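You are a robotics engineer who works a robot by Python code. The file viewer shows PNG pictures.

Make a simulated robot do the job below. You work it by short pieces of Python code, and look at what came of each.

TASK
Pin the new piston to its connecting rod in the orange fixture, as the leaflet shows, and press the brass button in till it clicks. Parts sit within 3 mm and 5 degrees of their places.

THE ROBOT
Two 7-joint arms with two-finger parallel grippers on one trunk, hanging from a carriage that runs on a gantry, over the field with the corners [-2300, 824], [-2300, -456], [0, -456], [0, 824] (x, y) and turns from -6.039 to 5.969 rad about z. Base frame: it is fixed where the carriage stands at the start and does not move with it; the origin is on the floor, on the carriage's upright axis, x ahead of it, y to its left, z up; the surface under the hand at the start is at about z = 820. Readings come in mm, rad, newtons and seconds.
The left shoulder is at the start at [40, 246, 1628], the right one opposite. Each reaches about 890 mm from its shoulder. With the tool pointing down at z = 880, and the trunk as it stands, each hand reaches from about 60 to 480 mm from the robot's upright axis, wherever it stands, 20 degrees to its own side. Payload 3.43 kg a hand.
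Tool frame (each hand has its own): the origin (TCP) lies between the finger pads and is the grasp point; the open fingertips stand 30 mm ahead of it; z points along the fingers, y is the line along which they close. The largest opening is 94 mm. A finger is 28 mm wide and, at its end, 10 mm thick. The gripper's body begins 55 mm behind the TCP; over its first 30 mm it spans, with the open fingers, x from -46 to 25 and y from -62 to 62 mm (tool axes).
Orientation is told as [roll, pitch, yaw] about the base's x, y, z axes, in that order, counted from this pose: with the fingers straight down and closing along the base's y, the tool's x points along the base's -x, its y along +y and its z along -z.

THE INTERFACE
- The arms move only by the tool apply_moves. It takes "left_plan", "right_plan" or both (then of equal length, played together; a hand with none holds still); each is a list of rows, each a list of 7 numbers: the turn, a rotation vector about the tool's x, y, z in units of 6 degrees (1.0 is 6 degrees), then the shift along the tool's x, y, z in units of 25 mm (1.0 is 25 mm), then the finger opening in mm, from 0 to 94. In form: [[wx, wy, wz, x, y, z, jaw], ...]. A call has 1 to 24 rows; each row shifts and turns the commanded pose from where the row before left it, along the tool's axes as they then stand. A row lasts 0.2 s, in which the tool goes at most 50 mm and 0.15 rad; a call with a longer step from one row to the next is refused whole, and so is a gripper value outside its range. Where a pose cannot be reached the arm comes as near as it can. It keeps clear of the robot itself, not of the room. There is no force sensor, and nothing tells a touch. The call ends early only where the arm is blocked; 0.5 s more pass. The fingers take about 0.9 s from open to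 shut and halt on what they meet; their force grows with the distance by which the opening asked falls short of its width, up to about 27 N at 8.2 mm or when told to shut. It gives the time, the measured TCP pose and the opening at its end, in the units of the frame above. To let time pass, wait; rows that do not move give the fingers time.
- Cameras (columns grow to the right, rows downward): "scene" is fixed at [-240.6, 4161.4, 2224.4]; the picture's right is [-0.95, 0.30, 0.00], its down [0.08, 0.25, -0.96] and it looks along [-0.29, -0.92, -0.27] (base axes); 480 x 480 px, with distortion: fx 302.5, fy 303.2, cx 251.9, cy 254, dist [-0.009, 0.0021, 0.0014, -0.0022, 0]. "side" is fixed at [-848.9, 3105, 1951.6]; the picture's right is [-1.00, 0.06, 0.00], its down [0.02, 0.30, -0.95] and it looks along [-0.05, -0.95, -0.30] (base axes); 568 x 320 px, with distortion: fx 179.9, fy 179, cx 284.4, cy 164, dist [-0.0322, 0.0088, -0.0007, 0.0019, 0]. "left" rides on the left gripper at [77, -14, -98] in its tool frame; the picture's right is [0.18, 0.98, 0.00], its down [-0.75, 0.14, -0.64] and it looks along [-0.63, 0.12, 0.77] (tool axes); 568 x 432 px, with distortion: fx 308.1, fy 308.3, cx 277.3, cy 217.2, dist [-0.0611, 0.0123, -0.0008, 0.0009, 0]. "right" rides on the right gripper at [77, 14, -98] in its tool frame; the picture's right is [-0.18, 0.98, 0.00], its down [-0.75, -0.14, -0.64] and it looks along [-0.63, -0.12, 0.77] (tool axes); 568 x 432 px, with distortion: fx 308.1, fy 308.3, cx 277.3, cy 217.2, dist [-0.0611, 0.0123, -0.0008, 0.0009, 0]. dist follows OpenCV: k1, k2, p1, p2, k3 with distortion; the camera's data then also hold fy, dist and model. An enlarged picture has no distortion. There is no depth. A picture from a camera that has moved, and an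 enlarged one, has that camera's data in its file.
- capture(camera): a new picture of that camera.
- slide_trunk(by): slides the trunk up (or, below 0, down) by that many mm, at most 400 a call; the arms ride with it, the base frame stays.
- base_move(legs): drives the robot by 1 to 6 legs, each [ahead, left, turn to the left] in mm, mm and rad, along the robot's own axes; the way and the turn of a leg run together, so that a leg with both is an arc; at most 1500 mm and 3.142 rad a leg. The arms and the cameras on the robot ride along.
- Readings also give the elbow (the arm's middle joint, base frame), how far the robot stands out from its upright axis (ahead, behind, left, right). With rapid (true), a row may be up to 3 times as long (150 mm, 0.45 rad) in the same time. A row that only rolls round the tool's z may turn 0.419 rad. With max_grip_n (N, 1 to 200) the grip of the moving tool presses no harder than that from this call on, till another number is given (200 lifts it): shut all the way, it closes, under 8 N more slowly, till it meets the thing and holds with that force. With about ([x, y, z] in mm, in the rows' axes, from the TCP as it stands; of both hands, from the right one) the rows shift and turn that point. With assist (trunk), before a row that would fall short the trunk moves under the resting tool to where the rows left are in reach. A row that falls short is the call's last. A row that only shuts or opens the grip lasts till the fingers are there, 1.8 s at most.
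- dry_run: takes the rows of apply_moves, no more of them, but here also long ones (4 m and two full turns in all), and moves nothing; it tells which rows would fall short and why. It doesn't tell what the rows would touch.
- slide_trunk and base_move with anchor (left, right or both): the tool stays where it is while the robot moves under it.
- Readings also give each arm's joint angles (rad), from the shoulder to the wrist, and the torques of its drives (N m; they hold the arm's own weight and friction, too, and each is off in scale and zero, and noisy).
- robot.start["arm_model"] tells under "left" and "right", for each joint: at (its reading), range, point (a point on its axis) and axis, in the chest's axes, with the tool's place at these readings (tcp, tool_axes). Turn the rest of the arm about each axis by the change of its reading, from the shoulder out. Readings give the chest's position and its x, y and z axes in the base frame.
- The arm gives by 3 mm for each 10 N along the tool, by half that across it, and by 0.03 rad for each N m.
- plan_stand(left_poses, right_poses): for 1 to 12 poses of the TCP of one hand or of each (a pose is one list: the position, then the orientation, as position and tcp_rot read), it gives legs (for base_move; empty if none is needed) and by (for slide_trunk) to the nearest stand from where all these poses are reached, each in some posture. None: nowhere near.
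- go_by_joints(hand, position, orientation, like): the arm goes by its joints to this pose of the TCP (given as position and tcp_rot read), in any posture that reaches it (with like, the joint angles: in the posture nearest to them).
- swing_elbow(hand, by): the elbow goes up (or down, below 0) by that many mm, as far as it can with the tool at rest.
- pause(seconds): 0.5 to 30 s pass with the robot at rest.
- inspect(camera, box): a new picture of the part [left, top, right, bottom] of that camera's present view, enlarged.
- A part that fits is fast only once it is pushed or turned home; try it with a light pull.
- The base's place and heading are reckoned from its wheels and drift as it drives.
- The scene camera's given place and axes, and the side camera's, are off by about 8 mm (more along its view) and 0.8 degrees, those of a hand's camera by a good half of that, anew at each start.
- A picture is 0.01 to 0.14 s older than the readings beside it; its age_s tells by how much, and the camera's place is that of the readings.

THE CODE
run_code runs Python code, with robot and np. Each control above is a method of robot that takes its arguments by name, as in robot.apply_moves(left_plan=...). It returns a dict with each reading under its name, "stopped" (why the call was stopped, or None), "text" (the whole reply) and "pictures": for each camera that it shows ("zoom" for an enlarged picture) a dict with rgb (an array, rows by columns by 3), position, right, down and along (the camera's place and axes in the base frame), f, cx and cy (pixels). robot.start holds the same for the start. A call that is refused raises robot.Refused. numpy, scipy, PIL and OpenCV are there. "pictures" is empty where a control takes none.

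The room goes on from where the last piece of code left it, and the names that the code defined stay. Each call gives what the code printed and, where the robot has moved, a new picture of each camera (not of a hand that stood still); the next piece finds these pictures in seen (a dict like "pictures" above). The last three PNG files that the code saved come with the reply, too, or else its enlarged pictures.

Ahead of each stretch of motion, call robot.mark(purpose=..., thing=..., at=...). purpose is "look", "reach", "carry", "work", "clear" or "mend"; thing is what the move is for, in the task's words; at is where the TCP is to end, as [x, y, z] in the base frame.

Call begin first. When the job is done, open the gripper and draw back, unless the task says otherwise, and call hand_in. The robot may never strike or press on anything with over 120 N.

Request:
begin()

```text
The code runs in /workdir/runs/start0.
clock: 0.0
left_position: [445.1, 274.0, 1152.9]
left_tcp_rot: [0.0, -0.001, -0.001]
left_grip_width: 94.0
left_joint angles: [0.084, -0.101, 0.257, 1.728, -0.515, -1.813, 0.255]
left_joint torques: [10.77, 0.32, -2.61, 7.92, -0.03, 0.23, -0.02]
left_elbow: [98.5, 220.3, 1292.2]
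right_position: [480.1, -119.4, 1133.2]
right_tcp_rot: [0.0, 0.0, 0.0]
right_grip_width: 94.1
right_joint angles: [0.187, -0.058, -0.264, 1.524, -0.038, -1.719, 0.309]
right_joint torques: [12.62, -2.7, 0.11, 8.05, -0.02, -0.06, 0.15]
right_elbow: [131.1, -218.2, 1301.8]
trunk travel left (down, up): [-781.0, 0.0]
robot x, y, heading: [0.2, -4.6, -0.001]
stands out: [529.0, 94.0, 341.0, 307.0]
chest position: [-0.9, -0.3, 1628.4]
chest axes: [[1.0, 0.0, 0.0], [0.0, 1.0, 0.0], [0.0, 0.0, 1.0]]
at 0 s; pictures: scene, right, left, side
```

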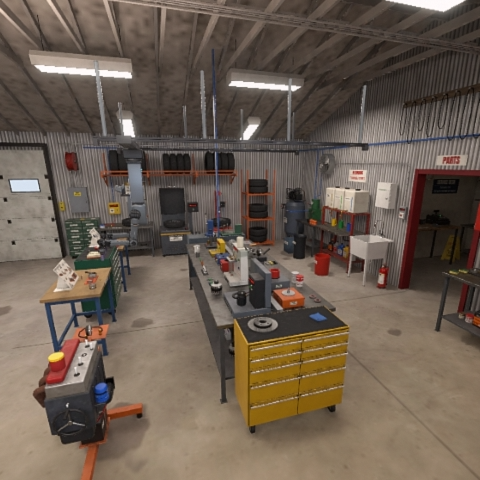

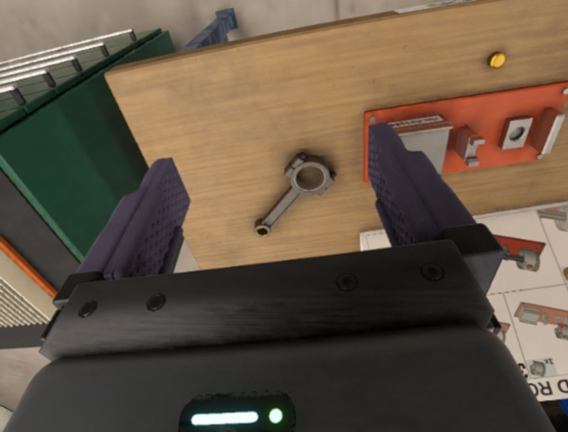

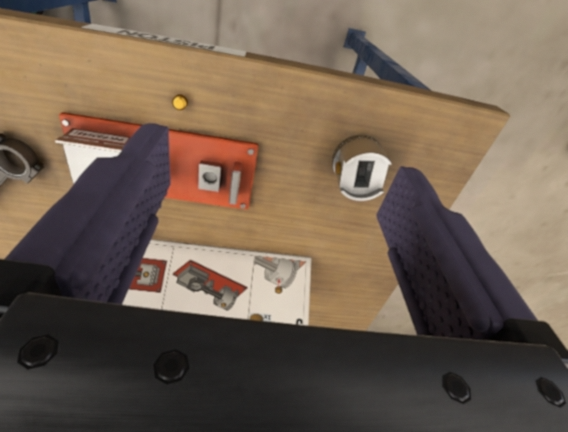

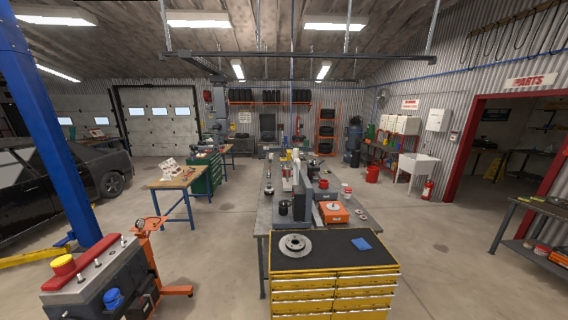

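```python
import numpy as np, cv2, json
from PIL import Image
print(robot.start.keys())
print(robot.start['arm_model'])
for k,v in robot.start['pictures'].items():
    print(k,{a:(b if a!='rgb' else b.shape) for a,b in v.items()})
r=robot.inspect(camera='left',box=[120,220,340,340])
print(r['text'])
print({a:(b if a!='rgb' else b.shape) for a,b in r['pictures']['zoom'].items()})
r=robot.inspect(camera='right',box=[350,190,568,410])
r=robot.inspect(camera='left',box=[40,70,280,230])
```

```text
dict_keys(['stopped', 'text', 'clock', 'left_position', 'left_tcp_rot', 'left_grip_width', 'left_joint angles', 'left_joint torques', 'left_elbow', 'right_position', 'right_tcp_rot', 'right_grip_width', 'right_joint angles', 'right_joint torques', 'right_elbow', 'trunk travel left (down, up)', 'robot x, y, heading', 'stands out', 'chest position', 'chest axes', 'pictures', 'arm_model'])
{'left': {'at': [0.08325, -0.10105, 0.25621, 1.7277, -0.51522, -1.8134, 0.25395], 'range': [[-1.15192, 2.96706], [-0.40143, 2.56563], [-2.56563, 2.56563], [0.03491, 2.51327], [-1.46608, 1.46608], [-2.00713, 2.00713], [-3.00197, 3.00197]], 'point': [[40.0, 173.2, 0.0], [40.0, 246.2, 0.0], [48.4, 235.9, -100.8], [98.2, 219.9, -334.2], [372.0, 292.9, -305.3], [445.4, 273.9, -286.5], [445.4, 273.9, -341.5]], 'axis': [[0.0, -1.0, 0.0], [0.9965, 0.0, 0.0831], [-0.0827, 0.101, 0.9914], [0.2444, -0.9624, 0.1184], [-0.2326, 0.0603, 0.9707], [-0.2511, -0.968, 0.0], [-0.0001, 0.0, 1.0]], 'slides': [False, False, False, False, False, False, False], 'tcp': [445.4, 273.9, -476.5], 'tool_axes': [[-1.0, -0.0001, -0.0001], [-0.0001, 1.0, 0.0], [0.0001, 0.0, -1.0]]}, 'right': {'at': [0.18658, -0.05707, -0.26424, 1.52437, -0.0384, -1.71932, 0.30823], 'range': [[-1.15192, 2.96706], [-0.40143, 2.56563], [-2.56563, 2.56563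], [0.03491, 2.51327], [-1.46608, 1.46608], [-2.00713, 2.00713], [-3.00197, 3.00197]], 'point': [[40.0, -173.2, 0.0], [40.0, -246.2, 0.0], [58.8, -240.4, -99.7], [132.3, -218.7, -326.3], [406.6, -142.8, -315.3], [480.2, -119.4, -303.7], [480.2, -119.3, -358.7]], 'axis': [[0.0, -1.0, 0.0], [-0.9826, 0.0, -0.1856], [0.1853, 0.0571, -0.981], [0.2669, -0.9637, -0.0057], [0.1412, 0.0449, -0.989], [0.3033, -0.9529, 0.0], [0.0001, 0.0, -1.0]], 'slides': [False, False, False, False, False, False, False], 'tcp': [480.3, -119.3, -493.7], 'tool_axes': [[-1.0, 0.0, -0.0001], [0.0, 1.0, 0.0], [0.0001, 0.0, -1.0]]}}
scene {'position': array([-240.6, 4161.4, 2224.4]), 'right': array([-0.9526,  0.3043,  0.    ]), 'down': array([ 0.0808,  0.2528, -0.9641]), 'along': array([-0.2934, -0.9184, -0.2654]), 'f': 302.5, 'cx': 251.9, 'cy': 254.0, 'fy': 303.2, 'dist': array([-0.009 ,  0.0021,  0.0014, -0.0022,  0.    ]), 'model': 'radial', 'age_s': 0.088, 'rgb': (480, 480, 3)}
right {'position': array([ 403.5, -105.1, 1231.1]), 'right': array([1.861e-01, 9.825e-01, 2.000e-04]), 'down': array([ 0.7531, -0.1427,  0.6422]), 'along': array([ 0.631 , -0.1192, -0.7665]), 'f': 308.1, 'cx': 277.3, 'cy': 217.2, 'fy': 308.3, 'dist': array([-0.0611,  0.0123, -0.0008,  0.0009,  0.    ]), 'model': 'radial', 'age_s': 0.09, 'rgb': (432, 568, 3)}
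left {'position': array([ 369.6,  259.8, 1250.5]), 'right': array([-0.1845,  0.9828,  0.0018]), 'down': array([0.7535, 0.1402, 0.6422]), 'along': array([ 0.631 ,  0.1199, -0.7665]), 'f': 308.1, 'cx': 277.3, 'cy': 217.2, 'fy': 308.3, 'dist': array([-0.0611,  0.0123, -0.0008,  0.0009,  0.    ]), 'model': 'radial', 'age_s': 0.094, 'rgb': (432, 568, 3)}
side {'position': array([-848.9, 3105. , 1951.6]), 'right': array([-0.9984,  0.056 ,  0.    ]), 'down': array([ 0.017 ,  0.3027, -0.9529]), 'along': array([-0.0534, -0.9514, -0.3031]), 'f': 179.9, 'cx': 284.4, 'cy': 164.0, 'fy': 179.0, 'dist': array([-0.0322,  0.0088, -0.0007,  0.0019,  0.    ]), 'model': 'radial', 'age_s': 0.088, 'rgb': (320, 568, 3)}
2.52 times; it has an f, cx and cy of its own
{'position': array([ 369.6,  259.8, 1250.5]), 'right': array([-0.1845,  0.9828,  0.0018]), 'down': array([0.7535, 0.1402, 0.6422]), 'along': array([ 0.631 ,  0.1199, -0.7665]), 'f': 777.5, 'cx': 407.8, 'cy': 54.1, 'age_s': 0.094, 'rgb': (434, 568, 3)}
at 0 s; pictures: 002_zoom.png, 003_zoom.png, 004_zoom.png
```

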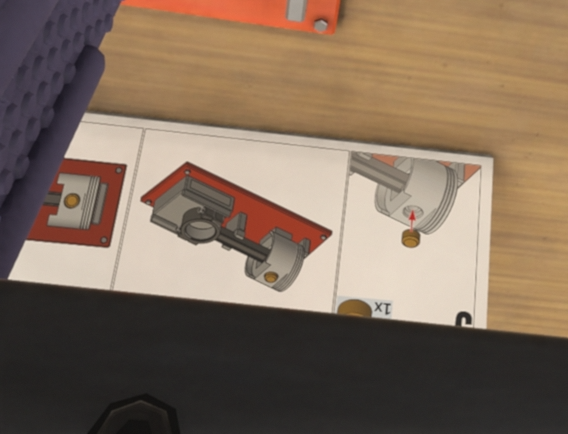

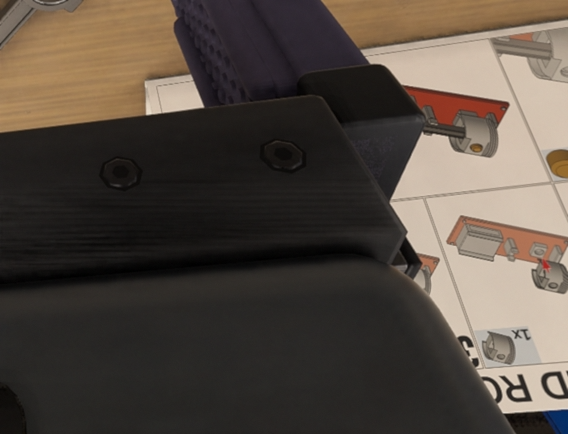

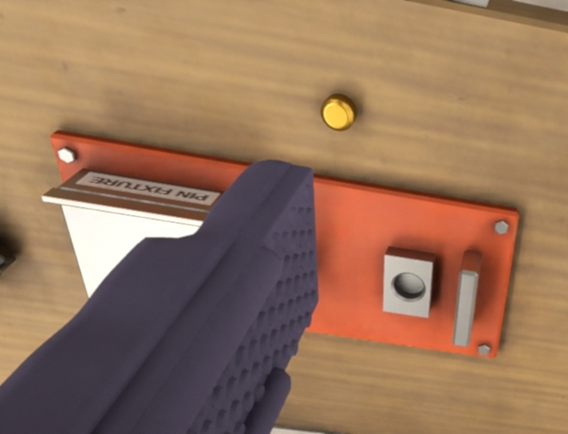

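```python
r=robot.inspect(camera='scene',box=[35,215,125,305])
r=robot.inspect(camera='side',box=[140,125,235,195])
r=robot.inspect(camera='scene',box=[70,150,170,260])
```

```text
at 0 s; pictures: 005_zoom.png, 006_zoom.png, 007_zoom.png
```

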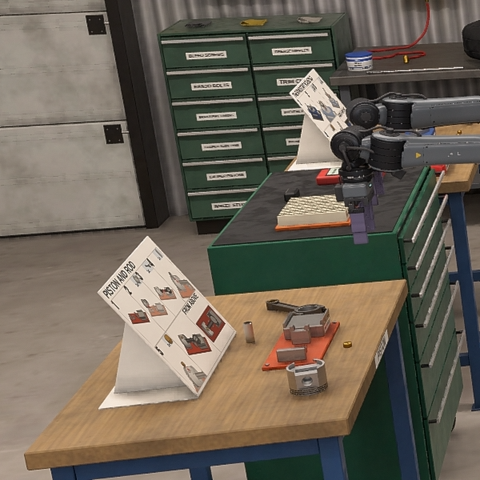

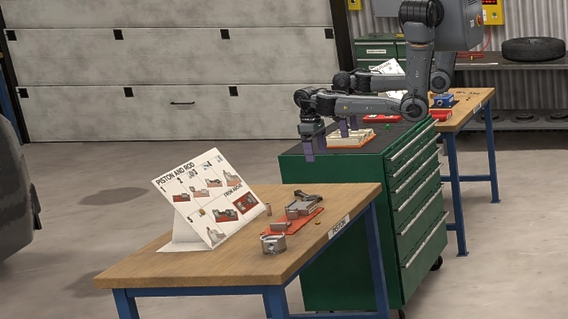

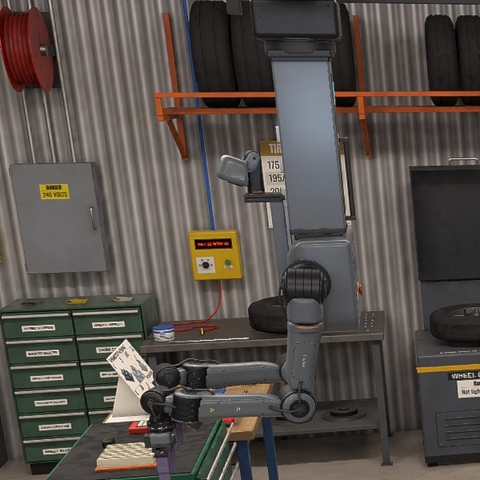

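```python
r=robot.inspect(camera='right',box=[235,140,355,245])
r=robot.inspect(camera='left',box=[310,120,420,215])
r=robot.inspect(camera='right',box=[360,40,568,200])
```

```text
at 0 s; pictures: 008_zoom.png, 009_zoom.png, 010_zoom.png
```

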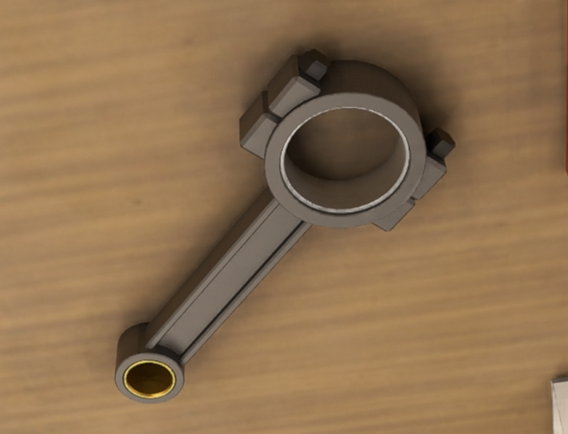

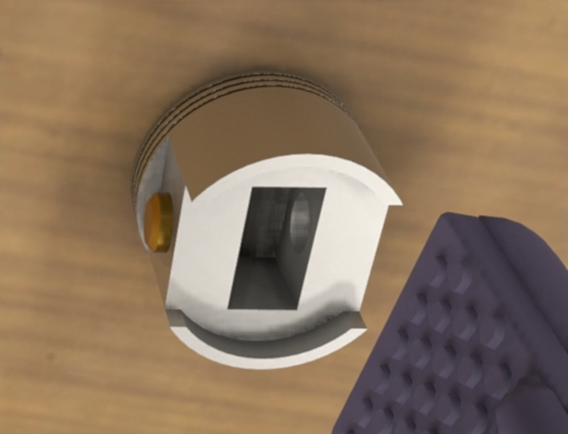

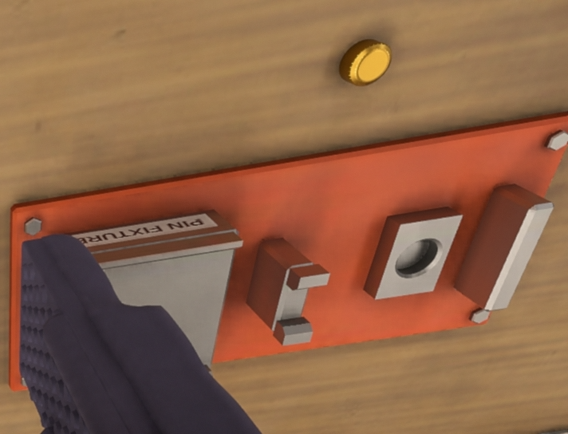

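```python
r1=robot.inspect(camera='scene',box=[50,255,90,295])
r2=robot.inspect(camera='side',box=[160,152,190,184])
r3=robot.inspect(camera='scene',box=[72,262,112,296])
```

```text
at 0 s; pictures: 011_zoom.png, 012_zoom.png, 013_zoom.png
```

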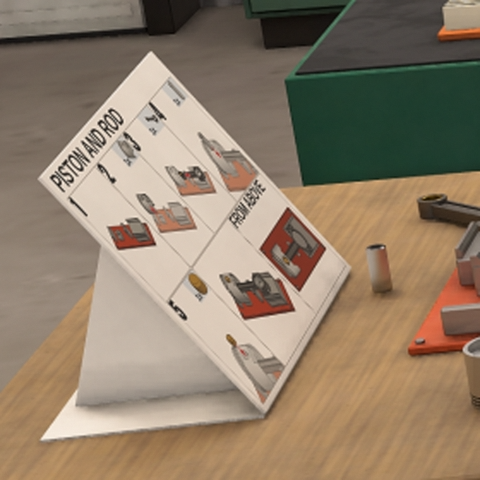

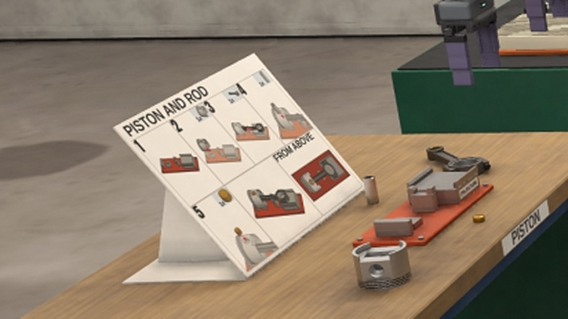

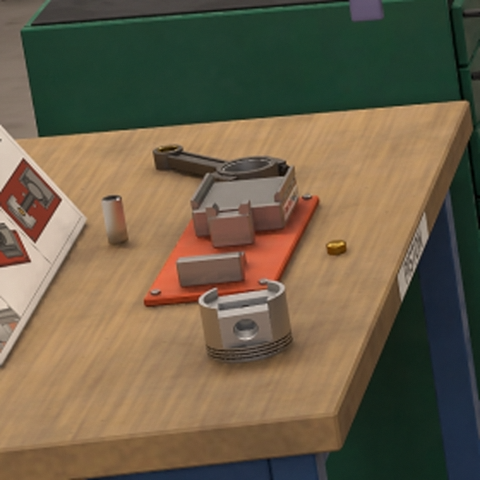

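```python
from scipy.spatial.transform import Rotation as Rot
from scipy.optimize import least_squares
np.set_printoptions(precision=2,suppress=True,linewidth=150)
def camR(p): 
    M=np.array([p['right'],p['down'],p['along']],float)
    u,s,vt=np.linalg.svd(M); return u@vt
def camK(p): return np.array([[p['f'],0,p['cx']],[0,p.get('fy',p['f']),p['cy']],[0,0,1.]])
def camD(p): return np.array(p['dist'],float) if 'dist' in p else np.zeros(5)
def ray(p,uv):
    n=cv2.undistortPoints(np.array(uv,float).reshape(-1,1,2),camK(p),camD(p)).reshape(-1,2)
    d=np.c_[n,np.ones(len(n))]@camR(p)
    d/=np.linalg.norm(d,axis=1)[:,None]
    return d[0] if np.ndim(uv)==1 else d
def proj(p,X):
    X=np.array(X,float); one=X.ndim==1
    Xc=(X.reshape(-1,3)-p['position'])@camR(p).T
    uv,_=cv2.projectPoints(Xc,np.zeros(3),np.zeros(3),camK(p),camD(p))
    uv=uv.reshape(-1,2); return uv[0] if one else uv
def onz(p,uv,z):
    d=ray(p,uv); o=np.array(p['position'])
    if d.ndim==1: return o+d*(z-o[2])/d[2]
    return o+d*((z-o[2])/d[:,2])[:,None]
def tri(obs):
    A=np.zeros((3,3));b=np.zeros(3)
    for p,uv in obs:
        d=ray(p,uv);M=np.eye(3)-np.outer(d,d);A+=M;b+=M@p['position']
    X=np.linalg.solve(A,b)
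    return X,[float(np.linalg.norm(np.cross(X-p['position'],ray(p,uv)))) for p,uv in obs]
def insp(cam,box):
    return robot.inspect(camera=cam,box=[int(v) for v in box])['pictures']['zoom']
def save(p,name,scale=1):
    im=p['rgb'] if isinstance(p,dict) else p
    if scale!=1: im=cv2.resize(im,None,fx=scale,fy=scale,interpolation=cv2.INTER_CUBIC)
    Image.fromarray(im).save(name)
S0=robot.start['pictures']
ZL={};ZR={}
ZL['fixR']=insp('left',[170,120,280,215])
ZR['fixR']=insp('right',[445,75,568,175])
ZR['fixL']=insp('right',[355,95,465,190])
save(ZL['fixR'],'a.png',1.6);save(ZR['fixR'],'b.png',1.6);save(ZR['fixL'],'c.png',1.6)
```

```text
at 0 s; pictures: a.png, b.png, c.png
```

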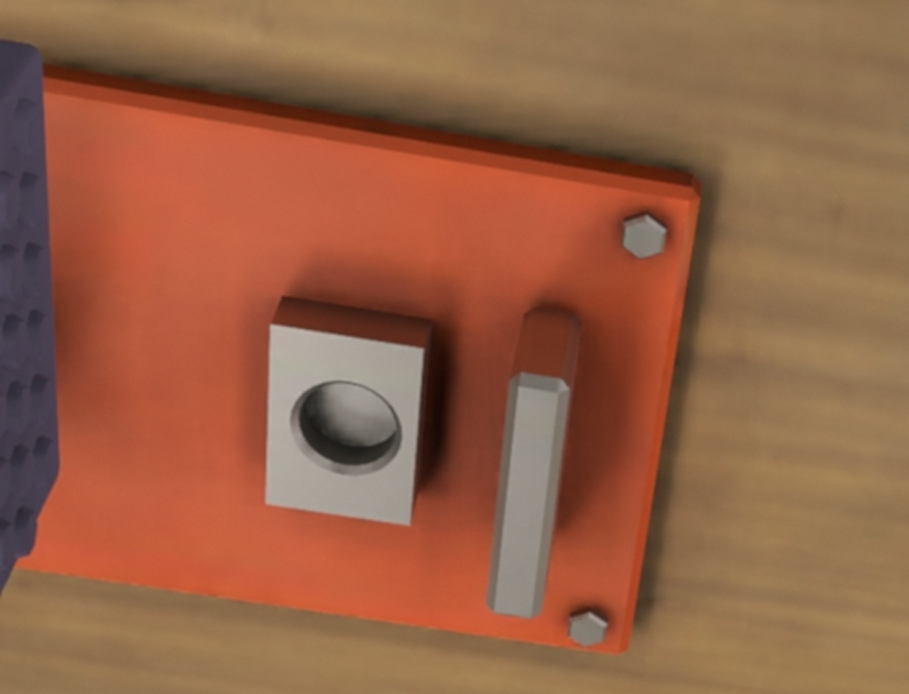

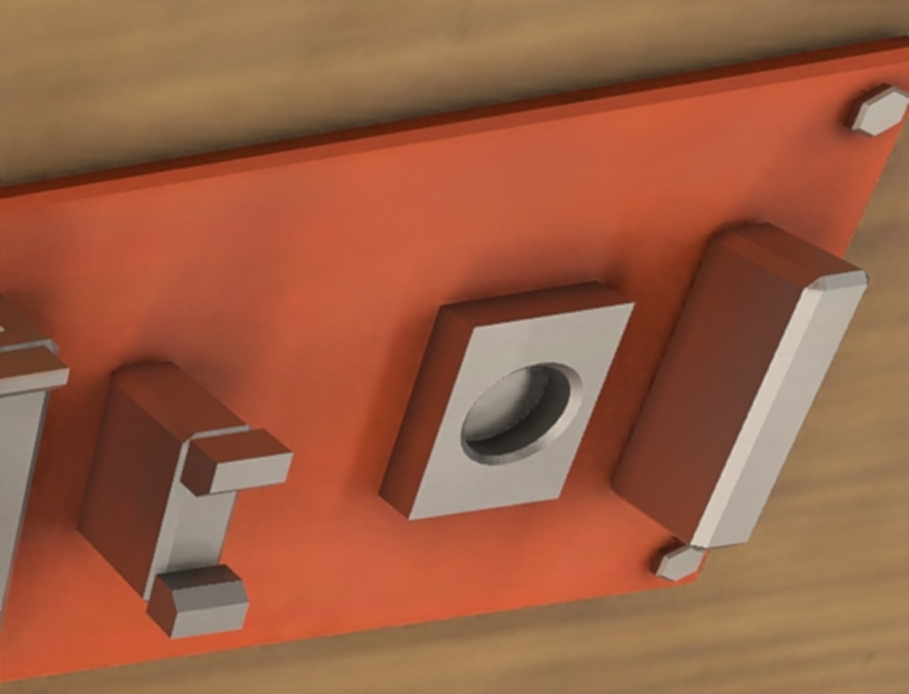

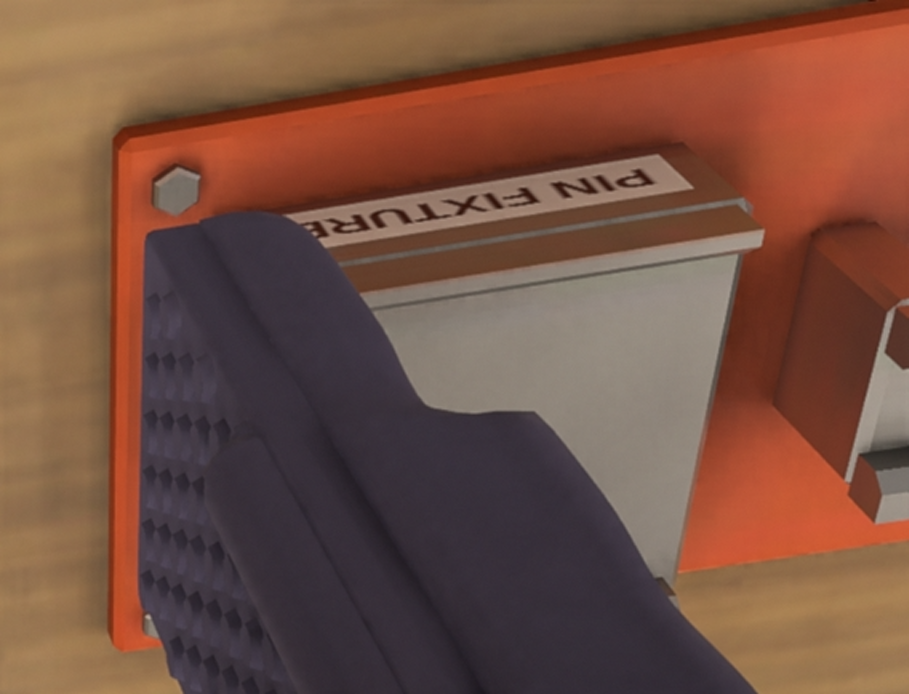

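```python
def us(uv,s=1.6): return (np.array(uv,float)+.5)/s-.5
a=ZL['fixR'];b=ZR['fixR'];c=ZR['fixL']
pairs={'seatNL':((271,324),(474,328)),'seatNR':((424,348),(635,303)),'seatFR':((410,525),(559,498)),'seatFL':((266,504),(411,520)),
'hole':((347,427),(522,413)),'boltNR':((644,238),(884,112)),'boltFR':((587,629),(679,564)),'stopN':((540,388),(842,285)),'stopF':((516,615),(722,545))}
P={}
for k,(u,v) in pairs.items():
    X,e=tri([(a,us(u)),(b,us(v))]);P[k]=X;print(k,X,e)
ZL['fixL']=insp('left',[50,100,160,195])
ZL['pis']=insp('left',[320,125,410,210])
ZL['btn']=insp('left',[150,75,210,130]);ZR['btn']=insp('right',[465,35,530,85])
save(ZL['fixL'],'a.png',1.6);save(ZL['pis'],'b.png',1.6);save(np.vstack([ZL['btn']['rgb'][:,:471],ZR['btn']['rgb'][:,50:521]]),'c.png')
print(ZL['btn']['rgb'].shape,ZR['btn']['rgb'].shape)
```

```text
seatNL [628.74 185.41 827.82] [3.4417283932061986, 3.4417283932062244]
seatNR [630.15 218.01 825.75] [3.2636507933137056, 3.2636507933137535]
seatFR [676.28 218.01 825.95] [4.587711986882906, 4.5877119868828675]
seatFL [674.48 185.58 828.37] [4.722909781595073, 4.722909781594913]
hole [652.17 202.55 826.66] [4.044351503802016, 4.044351503801969]
boltNR [602.44 261.89 813.9 ] [2.271217337865208, 2.2712173378652634]
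boltFR [708.61 261.73 813.25] [5.003468781449306, 5.003468781449285]
stopN [625.28 244.49 841.71] [3.456436109343936, 3.4564361093441085]
stopF [685.54 245.06 841.01] [5.05832963515563, 5.05832963515555]
(434, 568, 3) (434, 568, 3)
at 0 s; pictures: a.png, b.png, c.png
```

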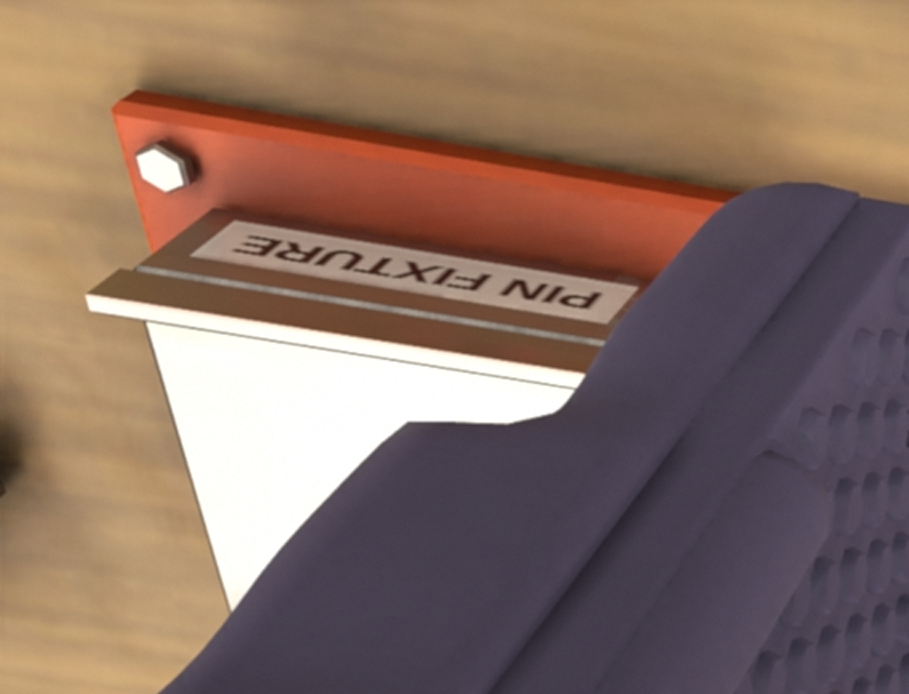

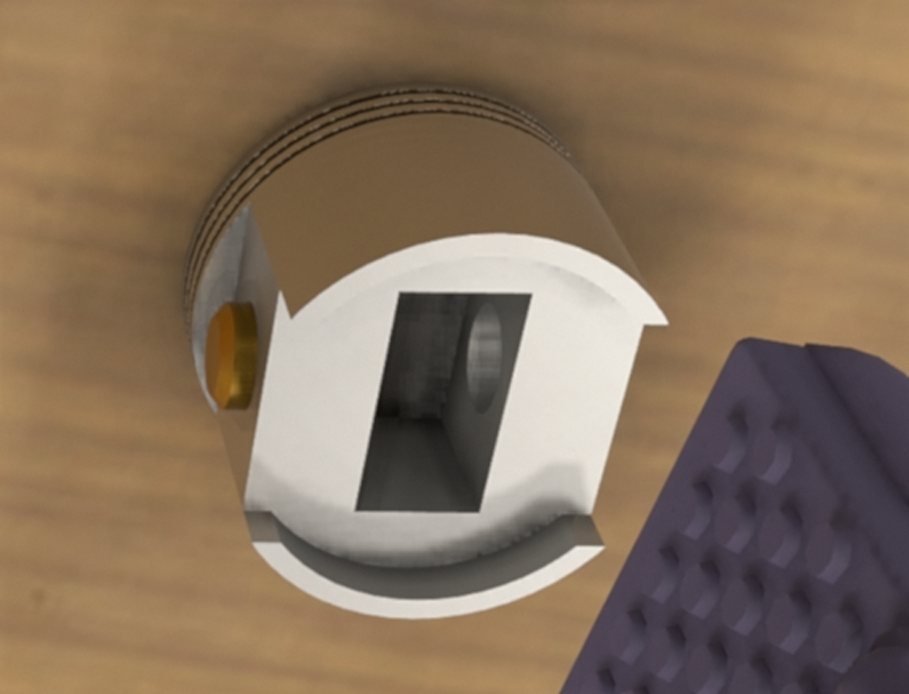

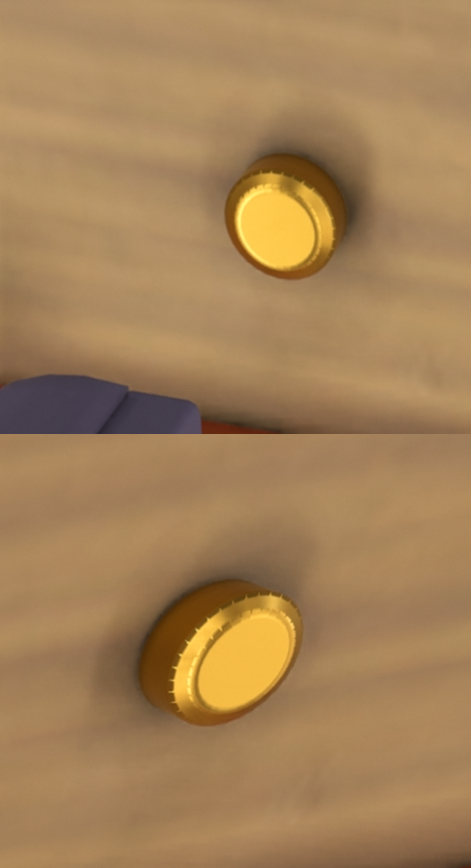

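```python
z1=insp('left',[235,245,320,330]);z2=insp('left',[160,245,260,325]);z3=insp('left',[115,240,185,305])
z4=insp('right',[490,280,568,390]);z5=insp('right',[490,195,568,290])
def r180(p): return np.ascontiguousarray(p['rgb'][::-1,::-1])
save(np.hstack([r180(z1),r180(z2)]),'a.png',1.3);save(r180(z3),'b.png',1.3);save(np.hstack([r180(z4),r180(z5)]),'c.png',1.3)
```

```text
at 0 s; pictures: a.png, b.png, c.png
```

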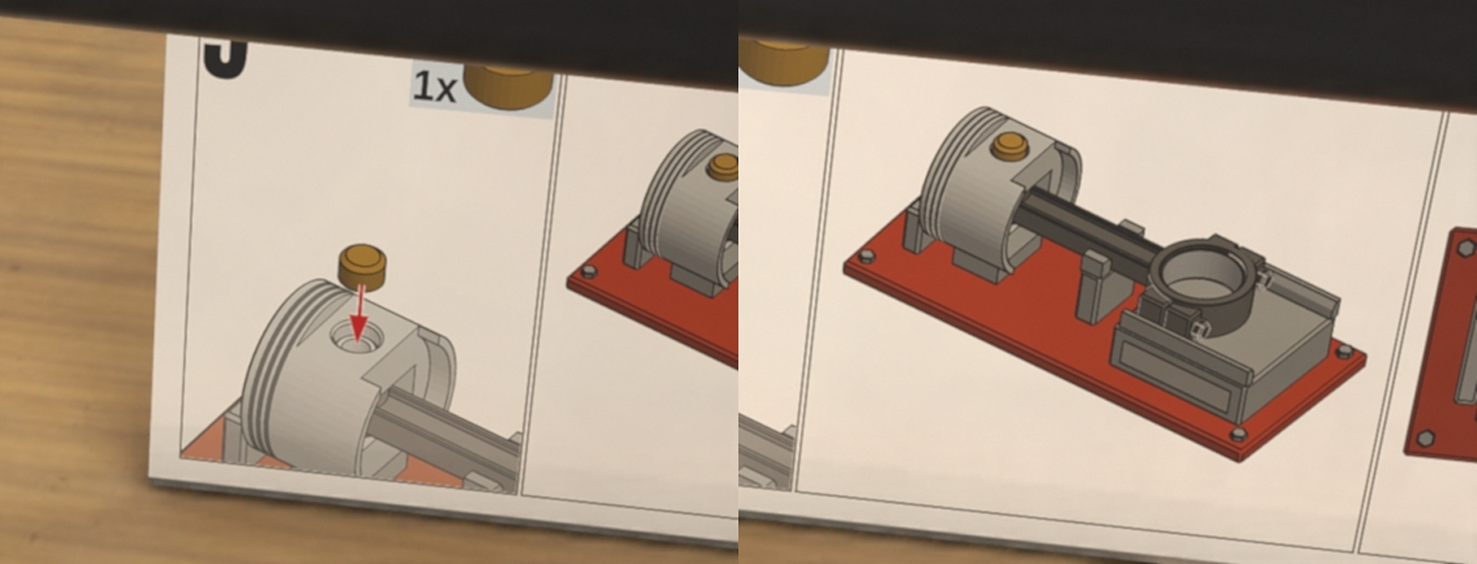

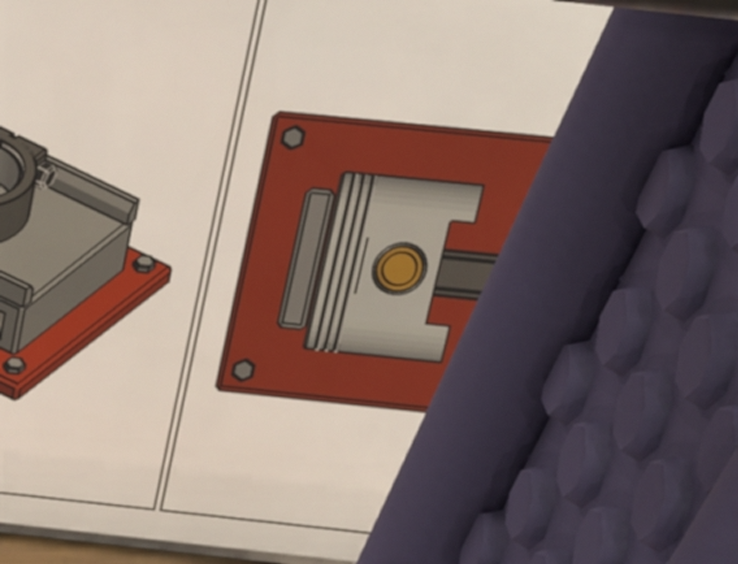

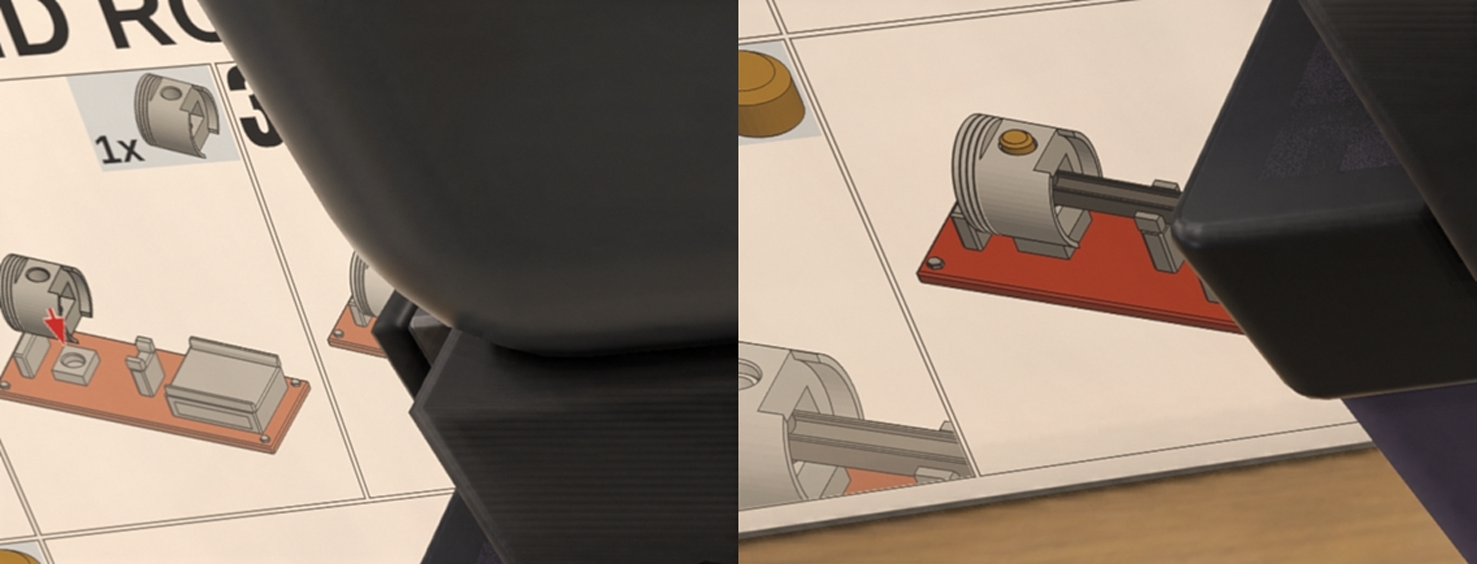

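```python
ZR['rod']=insp('right',[235,140,355,245])
p=ZL['pis']
for z in (855,865):
    print(z,[onz(p,us(u),z) for u in [(290,319),(668,323),(604,546),(252,542),(500,233),(420,618)]])
for z in (845,):
    print(z,[onz(p,us(u),z) for u in [(399,292),(532,294),(480,512),(356,510)]])
p=ZR['rod']
print('rod',onz(p,(345,160),828),onz(p,(150,377),826))
print('btn',tri([(ZL['btn'],(277,230)),(ZR['btn'],(246+50,663-434))]))
ZS=insp('scene',[72,262,112,296]);ZD=insp('side',[175,156,205,180])
save(ZS,'a.png',2);save(ZD,'b.png',2)
```

```text
855 [array([576.01, 400.77, 855.  ]), array([564.18, 468.69, 855.  ]), array([612.93, 477.25, 855.  ]), array([624.59, 409.51, 855.  ]), array([552.58, 431.75, 855.  ]), array([636.14, 448.25, 855.  ])]
865 [array([570.79, 397.2 , 865.  ]), array([559.26, 463.41, 865.  ]), array([606.78, 471.75, 865.  ]), array([618.14, 405.72, 865.  ]), array([547.96, 427.4 , 865.  ]), array([629.4 , 443.48, 865.  ])]
845 [array([572.1, 422.3, 845. ]), array([567.98, 446.65, 845.  ]), array([615.86, 455.33, 845.  ]), array([619.89, 431.07, 845.  ])]
rod [ 668.1  -103.72  828.  ] [ 764.23 -200.05  826.  ]
btn (array([543.46, 152.49, 821.01]), [1.0455131822056989, 1.0455131822057282])
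at 0 s; pictures: a.png, b.png
```

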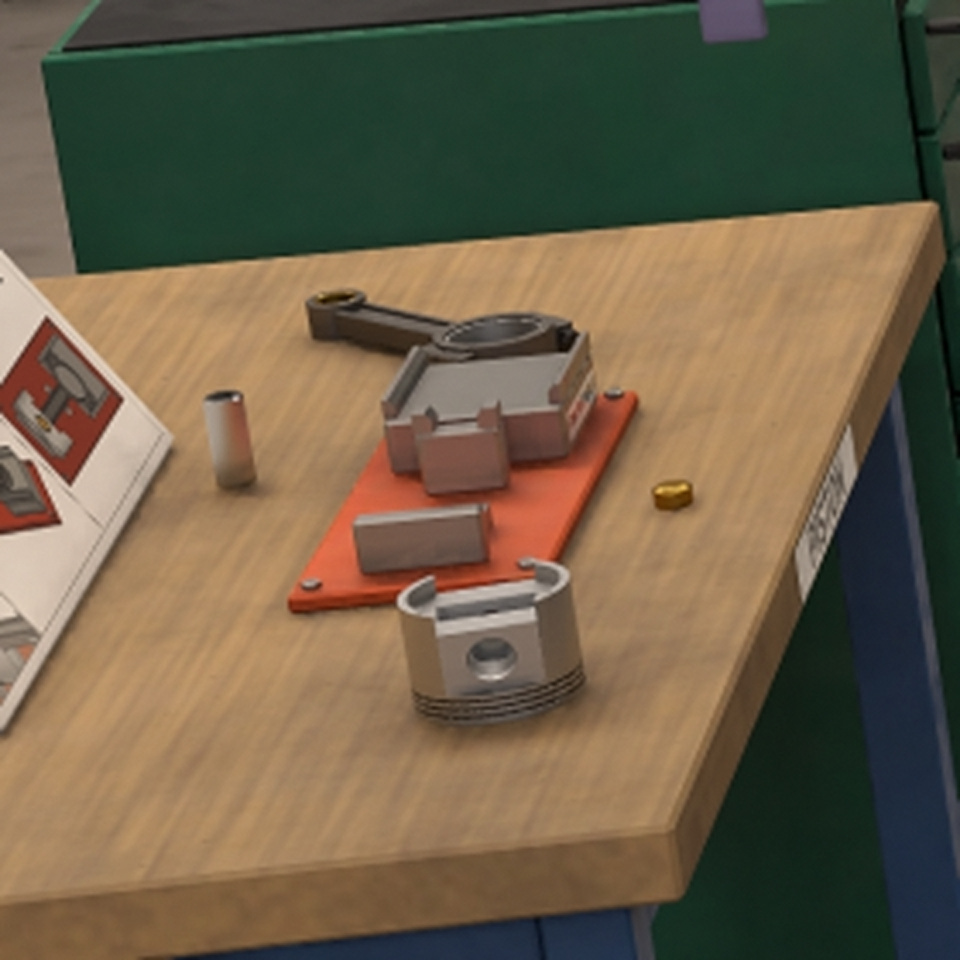

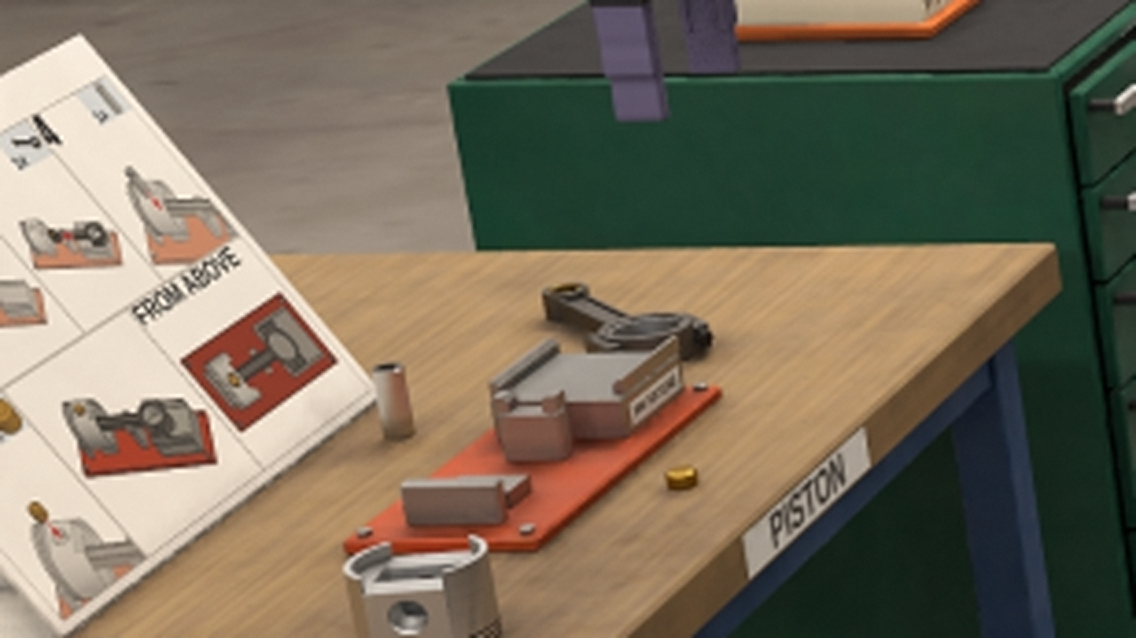

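```python
AM=robot.start['arm_model']
R0=np.diag([-1.,1,-1])
def rpy2R(r): return Rot.from_euler('xyz',r).as_matrix()@R0
def R2rpy(R): return Rot.from_matrix(R@R0.T).as_euler('xyz')
def Rax(a,t): return Rot.from_rotvec(np.array(a,float)/np.linalg.norm(a)*t).as_matrix()
def fk(h,q,full=False):
    m=AM[h];R=np.eye(3);t=np.zeros(3);pts=[];axs=[]
    for i in range(7):
        a=np.array(m['axis'][i]);a=a/np.linalg.norm(a);p=np.array(m['point'][i])
        pts.append(R@p+t);axs.append(R@a)
        K=np.array([[0,-a[2],a[1]],[a[2],0,-a[0]],[-a[1],a[0],0]]);th=q[i]-m['at'][i]
        Ri=np.eye(3)+np.sin(th)*K+(1-np.cos(th))*K@K
        t=R@(p-Ri@p)+t;R=R@Ri
    P=R@np.array(m['tcp'])+t;Rt=R@np.array(m['tool_axes']).T
    return (P,Rt,np.array(pts),np.array(axs)) if full else (P,Rt)
def ik(h,P,R,q0,chest,head=0,margin=0.08,wq=0.3):
    Rc=Rax([0,0,1],head);Pl=Rc.T@(np.array(P)-chest);Rl=Rc.T@R
    rg=np.array(AM[h]['range']);lo=rg[:,0]+margin;hi=rg[:,1]-margin
    q0=np.clip(q0,lo+1e-3,hi-1e-3)
    def f(q):
        p,r=fk(h,q);return np.r_[p-Pl,200*Rot.from_matrix(r@Rl.T).as_rotvec(),wq*(q-q0)]
    def J(q):
        p,r,pts,axs=fk(h,q,True)
        return np.vstack([np.cross(axs,p-pts).T,200*axs.T,wq*np.eye(7)])
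    s=least_squares(f,q0,jac=J,bounds=(lo,hi),max_nfev=60)
    return s.x,np.linalg.norm(s.fun[:6]),Rc@fk(h,s.x,True)[2][3]+chest
def mkR(z,x):
    z=np.array(z,float);z/=np.linalg.norm(z);x=np.array(x,float);x-=z*(x@z);x/=np.linalg.norm(x);return np.c_[x,np.cross(z,x),z]
d=np.radians
qL=np.array(robot.start['left_joint angles']);qR=np.array(robot.start['right_joint angles'])
def pisR(a,opt,yaw):
    s,c=np.sin(d(a)),np.cos(d(a))
    R=mkR([0,-s,-c],[0,-c,s] if opt=='B' else [0,c,-s])
    return Rax([0,0,1],d(yaw))@R, Rax([1,0,0],np.pi/2)@R
for opt,a in (('B',60),('B',50),('A',45)):
    Rp,Rq=pisR(a,opt,10)
    for ch,hd in (([0,0,1250],0),([0,150,1250],0),([0,150,1150],0),([0,100,1200],-0.2),([0,200,1200],0),([0,200,1200],-0.2)):
        q1,e1,el1=ik('left',[592,440,845],Rp,qL,np.array(ch),hd)
        q2,e2,el2=ik('left',[650,203,868],Rq,q1,np.array(ch),hd)
        print(opt,a,ch,hd,'|',q1,round(e1,1),el1.round(),'|',q2,round(e2,1),el2.round())
```

```text
B 60 [0, 0, 1250] 0 | [ 1.    0.44  1.22  0.18 -0.   -1.75  0.97] 1.4 [ 293.  418. 1100.] | [ 0.86  0.05 -0.64  0.86  0.07 -1.81  1.87] 0.0 [ 314.  243. 1049.]
B 60 [0, 150, 1250] 0 | [ 0.86 -0.16  1.22  0.99  0.   -1.93  1.04] 10.3 [ 303.  372. 1036.] | [ 1.1  -0.32 -0.65  0.29 -0.08 -1.63  2.17] 5.4 [ 333.  271. 1130.]
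B 60 [0, 150, 1150] 0 | [ 0.9  -0.31  1.16  1.3   0.   -1.93  1.16] 58.7 [308. 319. 955.] | [ 1.12 -0.27 -0.78  0.56  0.39 -1.93  1.7 ] 0.0 [ 338.  284. 1031.]
B 60 [0, 100, 1200] -0.2 | [ 0.84 -0.06  1.36  1.27  0.   -1.93  1.02] 71.1 [343. 291. 978.] | [ 0.81  0.12 -0.55  1.06  0.   -1.93  2.03] 30.9 [352. 306. 987.]
B 60 [0, 200, 1200] 0 | [ 0.85 -0.32  1.11  1.19  0.12 -1.93  1.04] 29.5 [297. 366. 992.] | [ 1.07 -0.32 -0.65  0.52 -0.12 -1.79  2.22] 18.7 [ 329.  321. 1070.]
B 60 [0, 200, 1200] -0.2 | [ 0.81 -0.32  1.3   1.49  0.03 -1.93  1.06] 54.0 [314. 307. 979.] | [ 1.11 -0.17 -0.29  0.45 -0.89 -1.93  2.92] 0.1 [ 380.  308. 1079.]
B 50 [0, 0, 1250] 0 | [ 0.92  0.24  1.06  0.61  0.12 -1.87  0.9 ] 0.0 [ 306.  352. 1066.] | [ 0.94  0.01 -0.89  0.71  0.32 -1.81  1.73] 0.0 [ 325.  225. 1065.]
B 50 [0, 150, 1250] 0 | [ 0.79 -0.2   1.05  1.12  0.   -1.93  1.1 ] 1.6 [ 290.  355. 1023.] | [ 1.08 -0.32 -0.81  0.33 -0.06 -1.69  2.2 ] 18.6 [ 327.  268. 1120.]
B 50 [0, 150, 1150] 0 | [ 0.82 -0.31  0.97  1.38  0.   -1.93  1.22] 49.3 [292. 317. 936.] | [ 1.18 -0.32 -0.76  0.41 -0.05 -1.9   2.11] 1.5 [ 340.  269. 1053.]
B 50 [0, 100, 1200] -0.2 | [ 0.76 -0.1   1.21  1.39  0.   -1.93  1.07] 58.3 [324. 280. 961.] | [ 1.18 -0.06 -0.41  0.29 -0.97 -1.93  2.92] 20.7 [ 397.  236. 1097.]
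B 50 [0, 200, 1200] 0 | [ 0.75 -0.32  0.87  1.29  0.21 -1.93  1.06] 20.0 [279. 362. 973.] | [ 1.07 -0.32 -0.81  0.52 -0.07 -1.84  2.2 ] 31.5 [ 326.  318. 1067.]
B 50 [0, 200, 1200] -0.2 | [ 0.71 -0.32  1.12  1.56  0.03 -1.93  1.14] 41.7 [294. 310. 959.] | [ 1.1  -0.22 -0.91  0.4   0.53 -1.93  1.71] 0.0 [ 360.  276. 1069.]
A 45 [0, 0, 1250] 0 | [ 0.92  0.32  1.2   0.46 -0.75 -1.81 -1.47] 0.0 [ 295.  380. 1069.] | [ 1.   -0.02 -0.77  0.58 -0.45 -1.8  -0.73] 0.0 [ 337.  217. 1087.]
A 45 [0, 150, 1250] 0 | [ 0.81 -0.21  1.15  1.12 -0.48 -1.93 -1.64] 0.0 [ 293.  353. 1026.] | [ 1.07 -0.32 -0.89  0.34 -0.06 -1.72 -0.94] 25.4 [ 324.  266. 1116.]
A 45 [0, 150, 1150] 0 | [ 0.77 -0.3   0.88  1.41 -0.   -1.93 -1.88] 45.1 [285. 319. 927.] | [ 1.18 -0.32 -0.84  0.41 -0.04 -1.93 -1.03] 7.4 [ 338.  267. 1049.]
A 45 [0, 100, 1200] -0.2 | [ 0.72 -0.11  1.14  1.43 -0.   -1.93 -2.04] 52.1 [315. 280. 952.] | [ 1.24 -0.1  -0.43  0.14 -1.27 -1.93  0.12] 0.0 [ 400.  223. 1119.]
A 45 [0, 200, 1200] 0 | [ 0.71 -0.32  0.8   1.34  0.15 -1.93 -1.99] 15.1 [271. 360. 966.] | [ 1.07 -0.32 -0.88  0.52 -0.05 -1.86 -0.95] 38.0 [ 325.  316. 1066.]
A 45 [0, 200, 1200] -0.2 | [ 0.67 -0.32  1.04  1.59 -0.   -1.93 -1.94] 36.2 [285. 312. 951.] | [ 1.11 -0.23 -0.86  0.38  0.17 -1.93 -1.1 ] 0.0 [ 363.  276. 1075.]
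at 0 s; pictures: none, as the robot has not moved
```

```python
# views: dict(cam, pos, R, stand); obs: (view id, point name, normalized xy, sigma in rad)
VIEWS={};OBS=[];CAL={c:np.zeros(6) for c in ('left','right','scene','side')};STAND={0:np.zeros(3)};VCOR={};PTS={}
def addview(vid,cam,p,stand=0):
    VIEWS[vid]=dict(cam=cam,pos=np.array(p['position'],float),R=camR(p),stand=stand);VCOR.setdefault(vid,np.zeros(6));STAND.setdefault(stand,np.zeros(3))
def nrm(p,uv): return cv2.undistortPoints(np.array(uv,float).reshape(-1,1,2),camK(p),camD(p)).reshape(-1,2)
def addobs(vid,p,dct,s=1.0,sig=1.2):
    global OBS
    for k,uv in dct.items():
        OBS=[o for o in OBS if not(o[0]==vid and o[1]==k)]
        OBS.append((vid,k,nrm(p,us(uv,s))[0],max(sig/p['f'],2.5e-4)))
def vpose(v,cal,vc,st):
    R=v['R'];c=cal+vc
    pos=v['pos']+R.T@c[:3];Rn=Rot.from_rotvec(c[3:]).as_matrix().T@R
    if v['cam'] in('left','right') and v['stand']!=0:
        Rs=Rax([0,0,1],st[2]);o=np.array([650,200,0.]);pos=Rs@(pos-o)+o+np.r_[st[:2],0];Rn=Rn@Rs.T
    return pos,Rn
def VP(vid): v=VIEWS[vid];return vpose(v,CAL[v['cam']],VCOR[vid],STAND[v['stand']])
def cp(vid,p):
    pos,R=VP(vid);q=dict(p);q.update(position=pos,right=R[0],down=R[1],along=R[2]);return q
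EXTRA=[]
def BA(verbose=True,vs=(0.4,0.001)):
    names=sorted({o[1] for o in OBS});vids=list(VIEWS);cams=list(CAL);sts=[s for s in STAND if s!=0]
    for n in names:
        if n not in PTS:
            A=np.zeros((3,3));b=np.zeros(3);k=0
            for o in OBS:
                if o[1]==n:
                    pos,R=VP(o[0]);dd=np.r_[o[2],1]@R;dd/=np.linalg.norm(dd);M=np.eye(3)-np.outer(dd,dd);A+=M;b+=M@pos;k+=1
            A[2,2]+=0.02;b[2]+=0.02*835;PTS[n]=np.linalg.solve(A,b)
    x0=np.r_[np.concatenate([CAL[c] for c in cams]),np.concatenate([VCOR[v] for v in vids]),np.concatenate([STAND[s] for s in sts]+[[]]),np.concatenate([PTS[n] for n in names])]
    nc,nv,ns=6*len(cams),6*len(vids),3*len(sts);ni={n:i for i,n in enumerate(names)}
    byv={v:[o for o in OBS if o[0]==v] for v in vids}
    arr={v:(np.array([ni[o[1]] for o in byv[v]],int),np.array([o[2] for o in byv[v]]).reshape(-1,2),np.array([o[3] for o in byv[v]])) for v in vids}
    def unpack(x):
        return dict(zip(cams,x[:nc].reshape(-1,6))),dict(zip(vids,x[nc:nc+nv].reshape(-1,6))),{0:np.zeros(3),**dict(zip(sts,x[nc+nv:nc+nv+ns].reshape(-1,3)))},x[nc+nv+ns:].reshape(-1,3)
    def f(x):
        cal,vc,st,X=unpack(x);r=[]
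        for v in vids:
            V=VIEWS[v];pos,R=vpose(V,cal[V['cam']],vc[v],st[V['stand']]);i,n,s=arr[v]
            Y=(X[i]-pos)@R.T;r.append(((Y[:,:2]/Y[:,2:]-n)/s[:,None]).ravel())
        for c in cams: r.append(cal[c]/(np.r_[[3]*3,[0.006]*3] if c in('left','right') else np.r_[8,8,20,[0.012]*3]))
        for v in vids: r.append(vc[v]/np.r_[[vs[0]]*3,[vs[1]]*3])
        for s in sts: r.append(st[s]/np.array([6,6,0.008]))
        r.append((X[:,2]-840)/200)
        Pn={n:X[i] for n,i in ni.items()}
        for e in EXTRA: r.append(np.atleast_1d(e(Pn,cal,vc,st)))
        return np.concatenate(r)
    s=least_squares(f,x0,x_scale='jac',loss='soft_l1',f_scale=2.5,max_nfev=60)
    cal,vc,st,X=unpack(s.x);CAL.update({k:v.copy() for k,v in cal.items()});VCOR.update({k:v.copy() for k,v in vc.items()});STAND.update({k:v.copy() for k,v in st.items()})
    for n,i in ni.items(): PTS[n]=X[i].copy()
    sd=np.sqrt(np.diag(np.linalg.pinv(s.jac.T@s.jac)));sc,_,ss,sX=unpack(sd)
    if verbose:
        print('cost',round(s.cost,1),'nobs',len(OBS))
        for c in cams: print(c,CAL[c][:3],np.degrees(CAL[c][3:]),'sd',sc[c][:3],np.degrees(sc[c][3:]))
        for k in sts: print('stand',k,STAND[k][:2],round(np.degrees(STAND[k][2]),3))
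        k=0;r=s.fun
        for v in vids:
            for o in byv[v]:
                if np.hypot(*r[k:k+2])>3 and not o[1].startswith('_'): print('  bad',v,o[1],r[k:k+2])
                k+=2
        for n in names:
            if not n.startswith('_'): print(n,PTS[n],sX[ni[n]])
addview('L0','left',S0['left']);addview('R0','right',S0['right']);addview('SC','scene',S0['scene']);addview('SD','side',S0['side'])
addobs('L0',ZL['fixR'],{k:v[0] for k,v in pairs.items()},1.6);addobs('R0',ZR['fixR'],{k:v[1] for k,v in pairs.items()},1.6)
addobs('L0',ZL['fixL'],{'boltNL':(160,169),'lblTR':(192,256),'lblBL':(638,287),'lblTL':(609,323)},1.6)
addobs('R0',ZR['fixL'],{'boltNL':(175,192),'lblBL':(659,154),'lblTL':(694,188)},1.6)
addobs('L0',ZL['btn'],{'btn':(277,230)},1,2);addobs('R0',ZR['btn'],{'btn':(296,229)},1,2)
addobs('R0',ZR['rod'],{'rodB':(345,160),'rodS':(150,377)},1,2)
addobs('SC',ZS,{'boltFR':(311,583),'boltNR':(527,562),'boltNL':(614,392),'btn':(673,486),'pinT':(224,396),'pinB':(236,481),'rodS':(336,297),'rodB':(493,329),'tabL':(671,825),'tabR':(933,202)},2,1.0)
addobs('SD',ZD,{'boltFR':(364,530),'boltNR':(527,528),'boltNL':(700,386),'btn':(681,471),'pinT':(389,368),'pinB':(398,432),'rodS':(565,291),'tabR':(1054,244)},2,1.0)
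z1=insp('left',[480,90,530,135]);z2=insp('right',[85,50,135,90])
z3=insp('left',[100,100,200,240]);z4=insp('left',[365,155,465,260]);z5=insp('right',[120,145,210,250]);z6=insp('right',[350,110,440,220])
save(np.hstack([z1['rgb'],z2['rgb']]),'a.png');save(np.hstack([z3['rgb'],z4['rgb']]),'b.png',1.5);save(np.hstack([z5['rgb'],z6['rgb']]),'c.png',1.5)
```

```text
at 0 s; pictures: a.png, b.png, c.png
```

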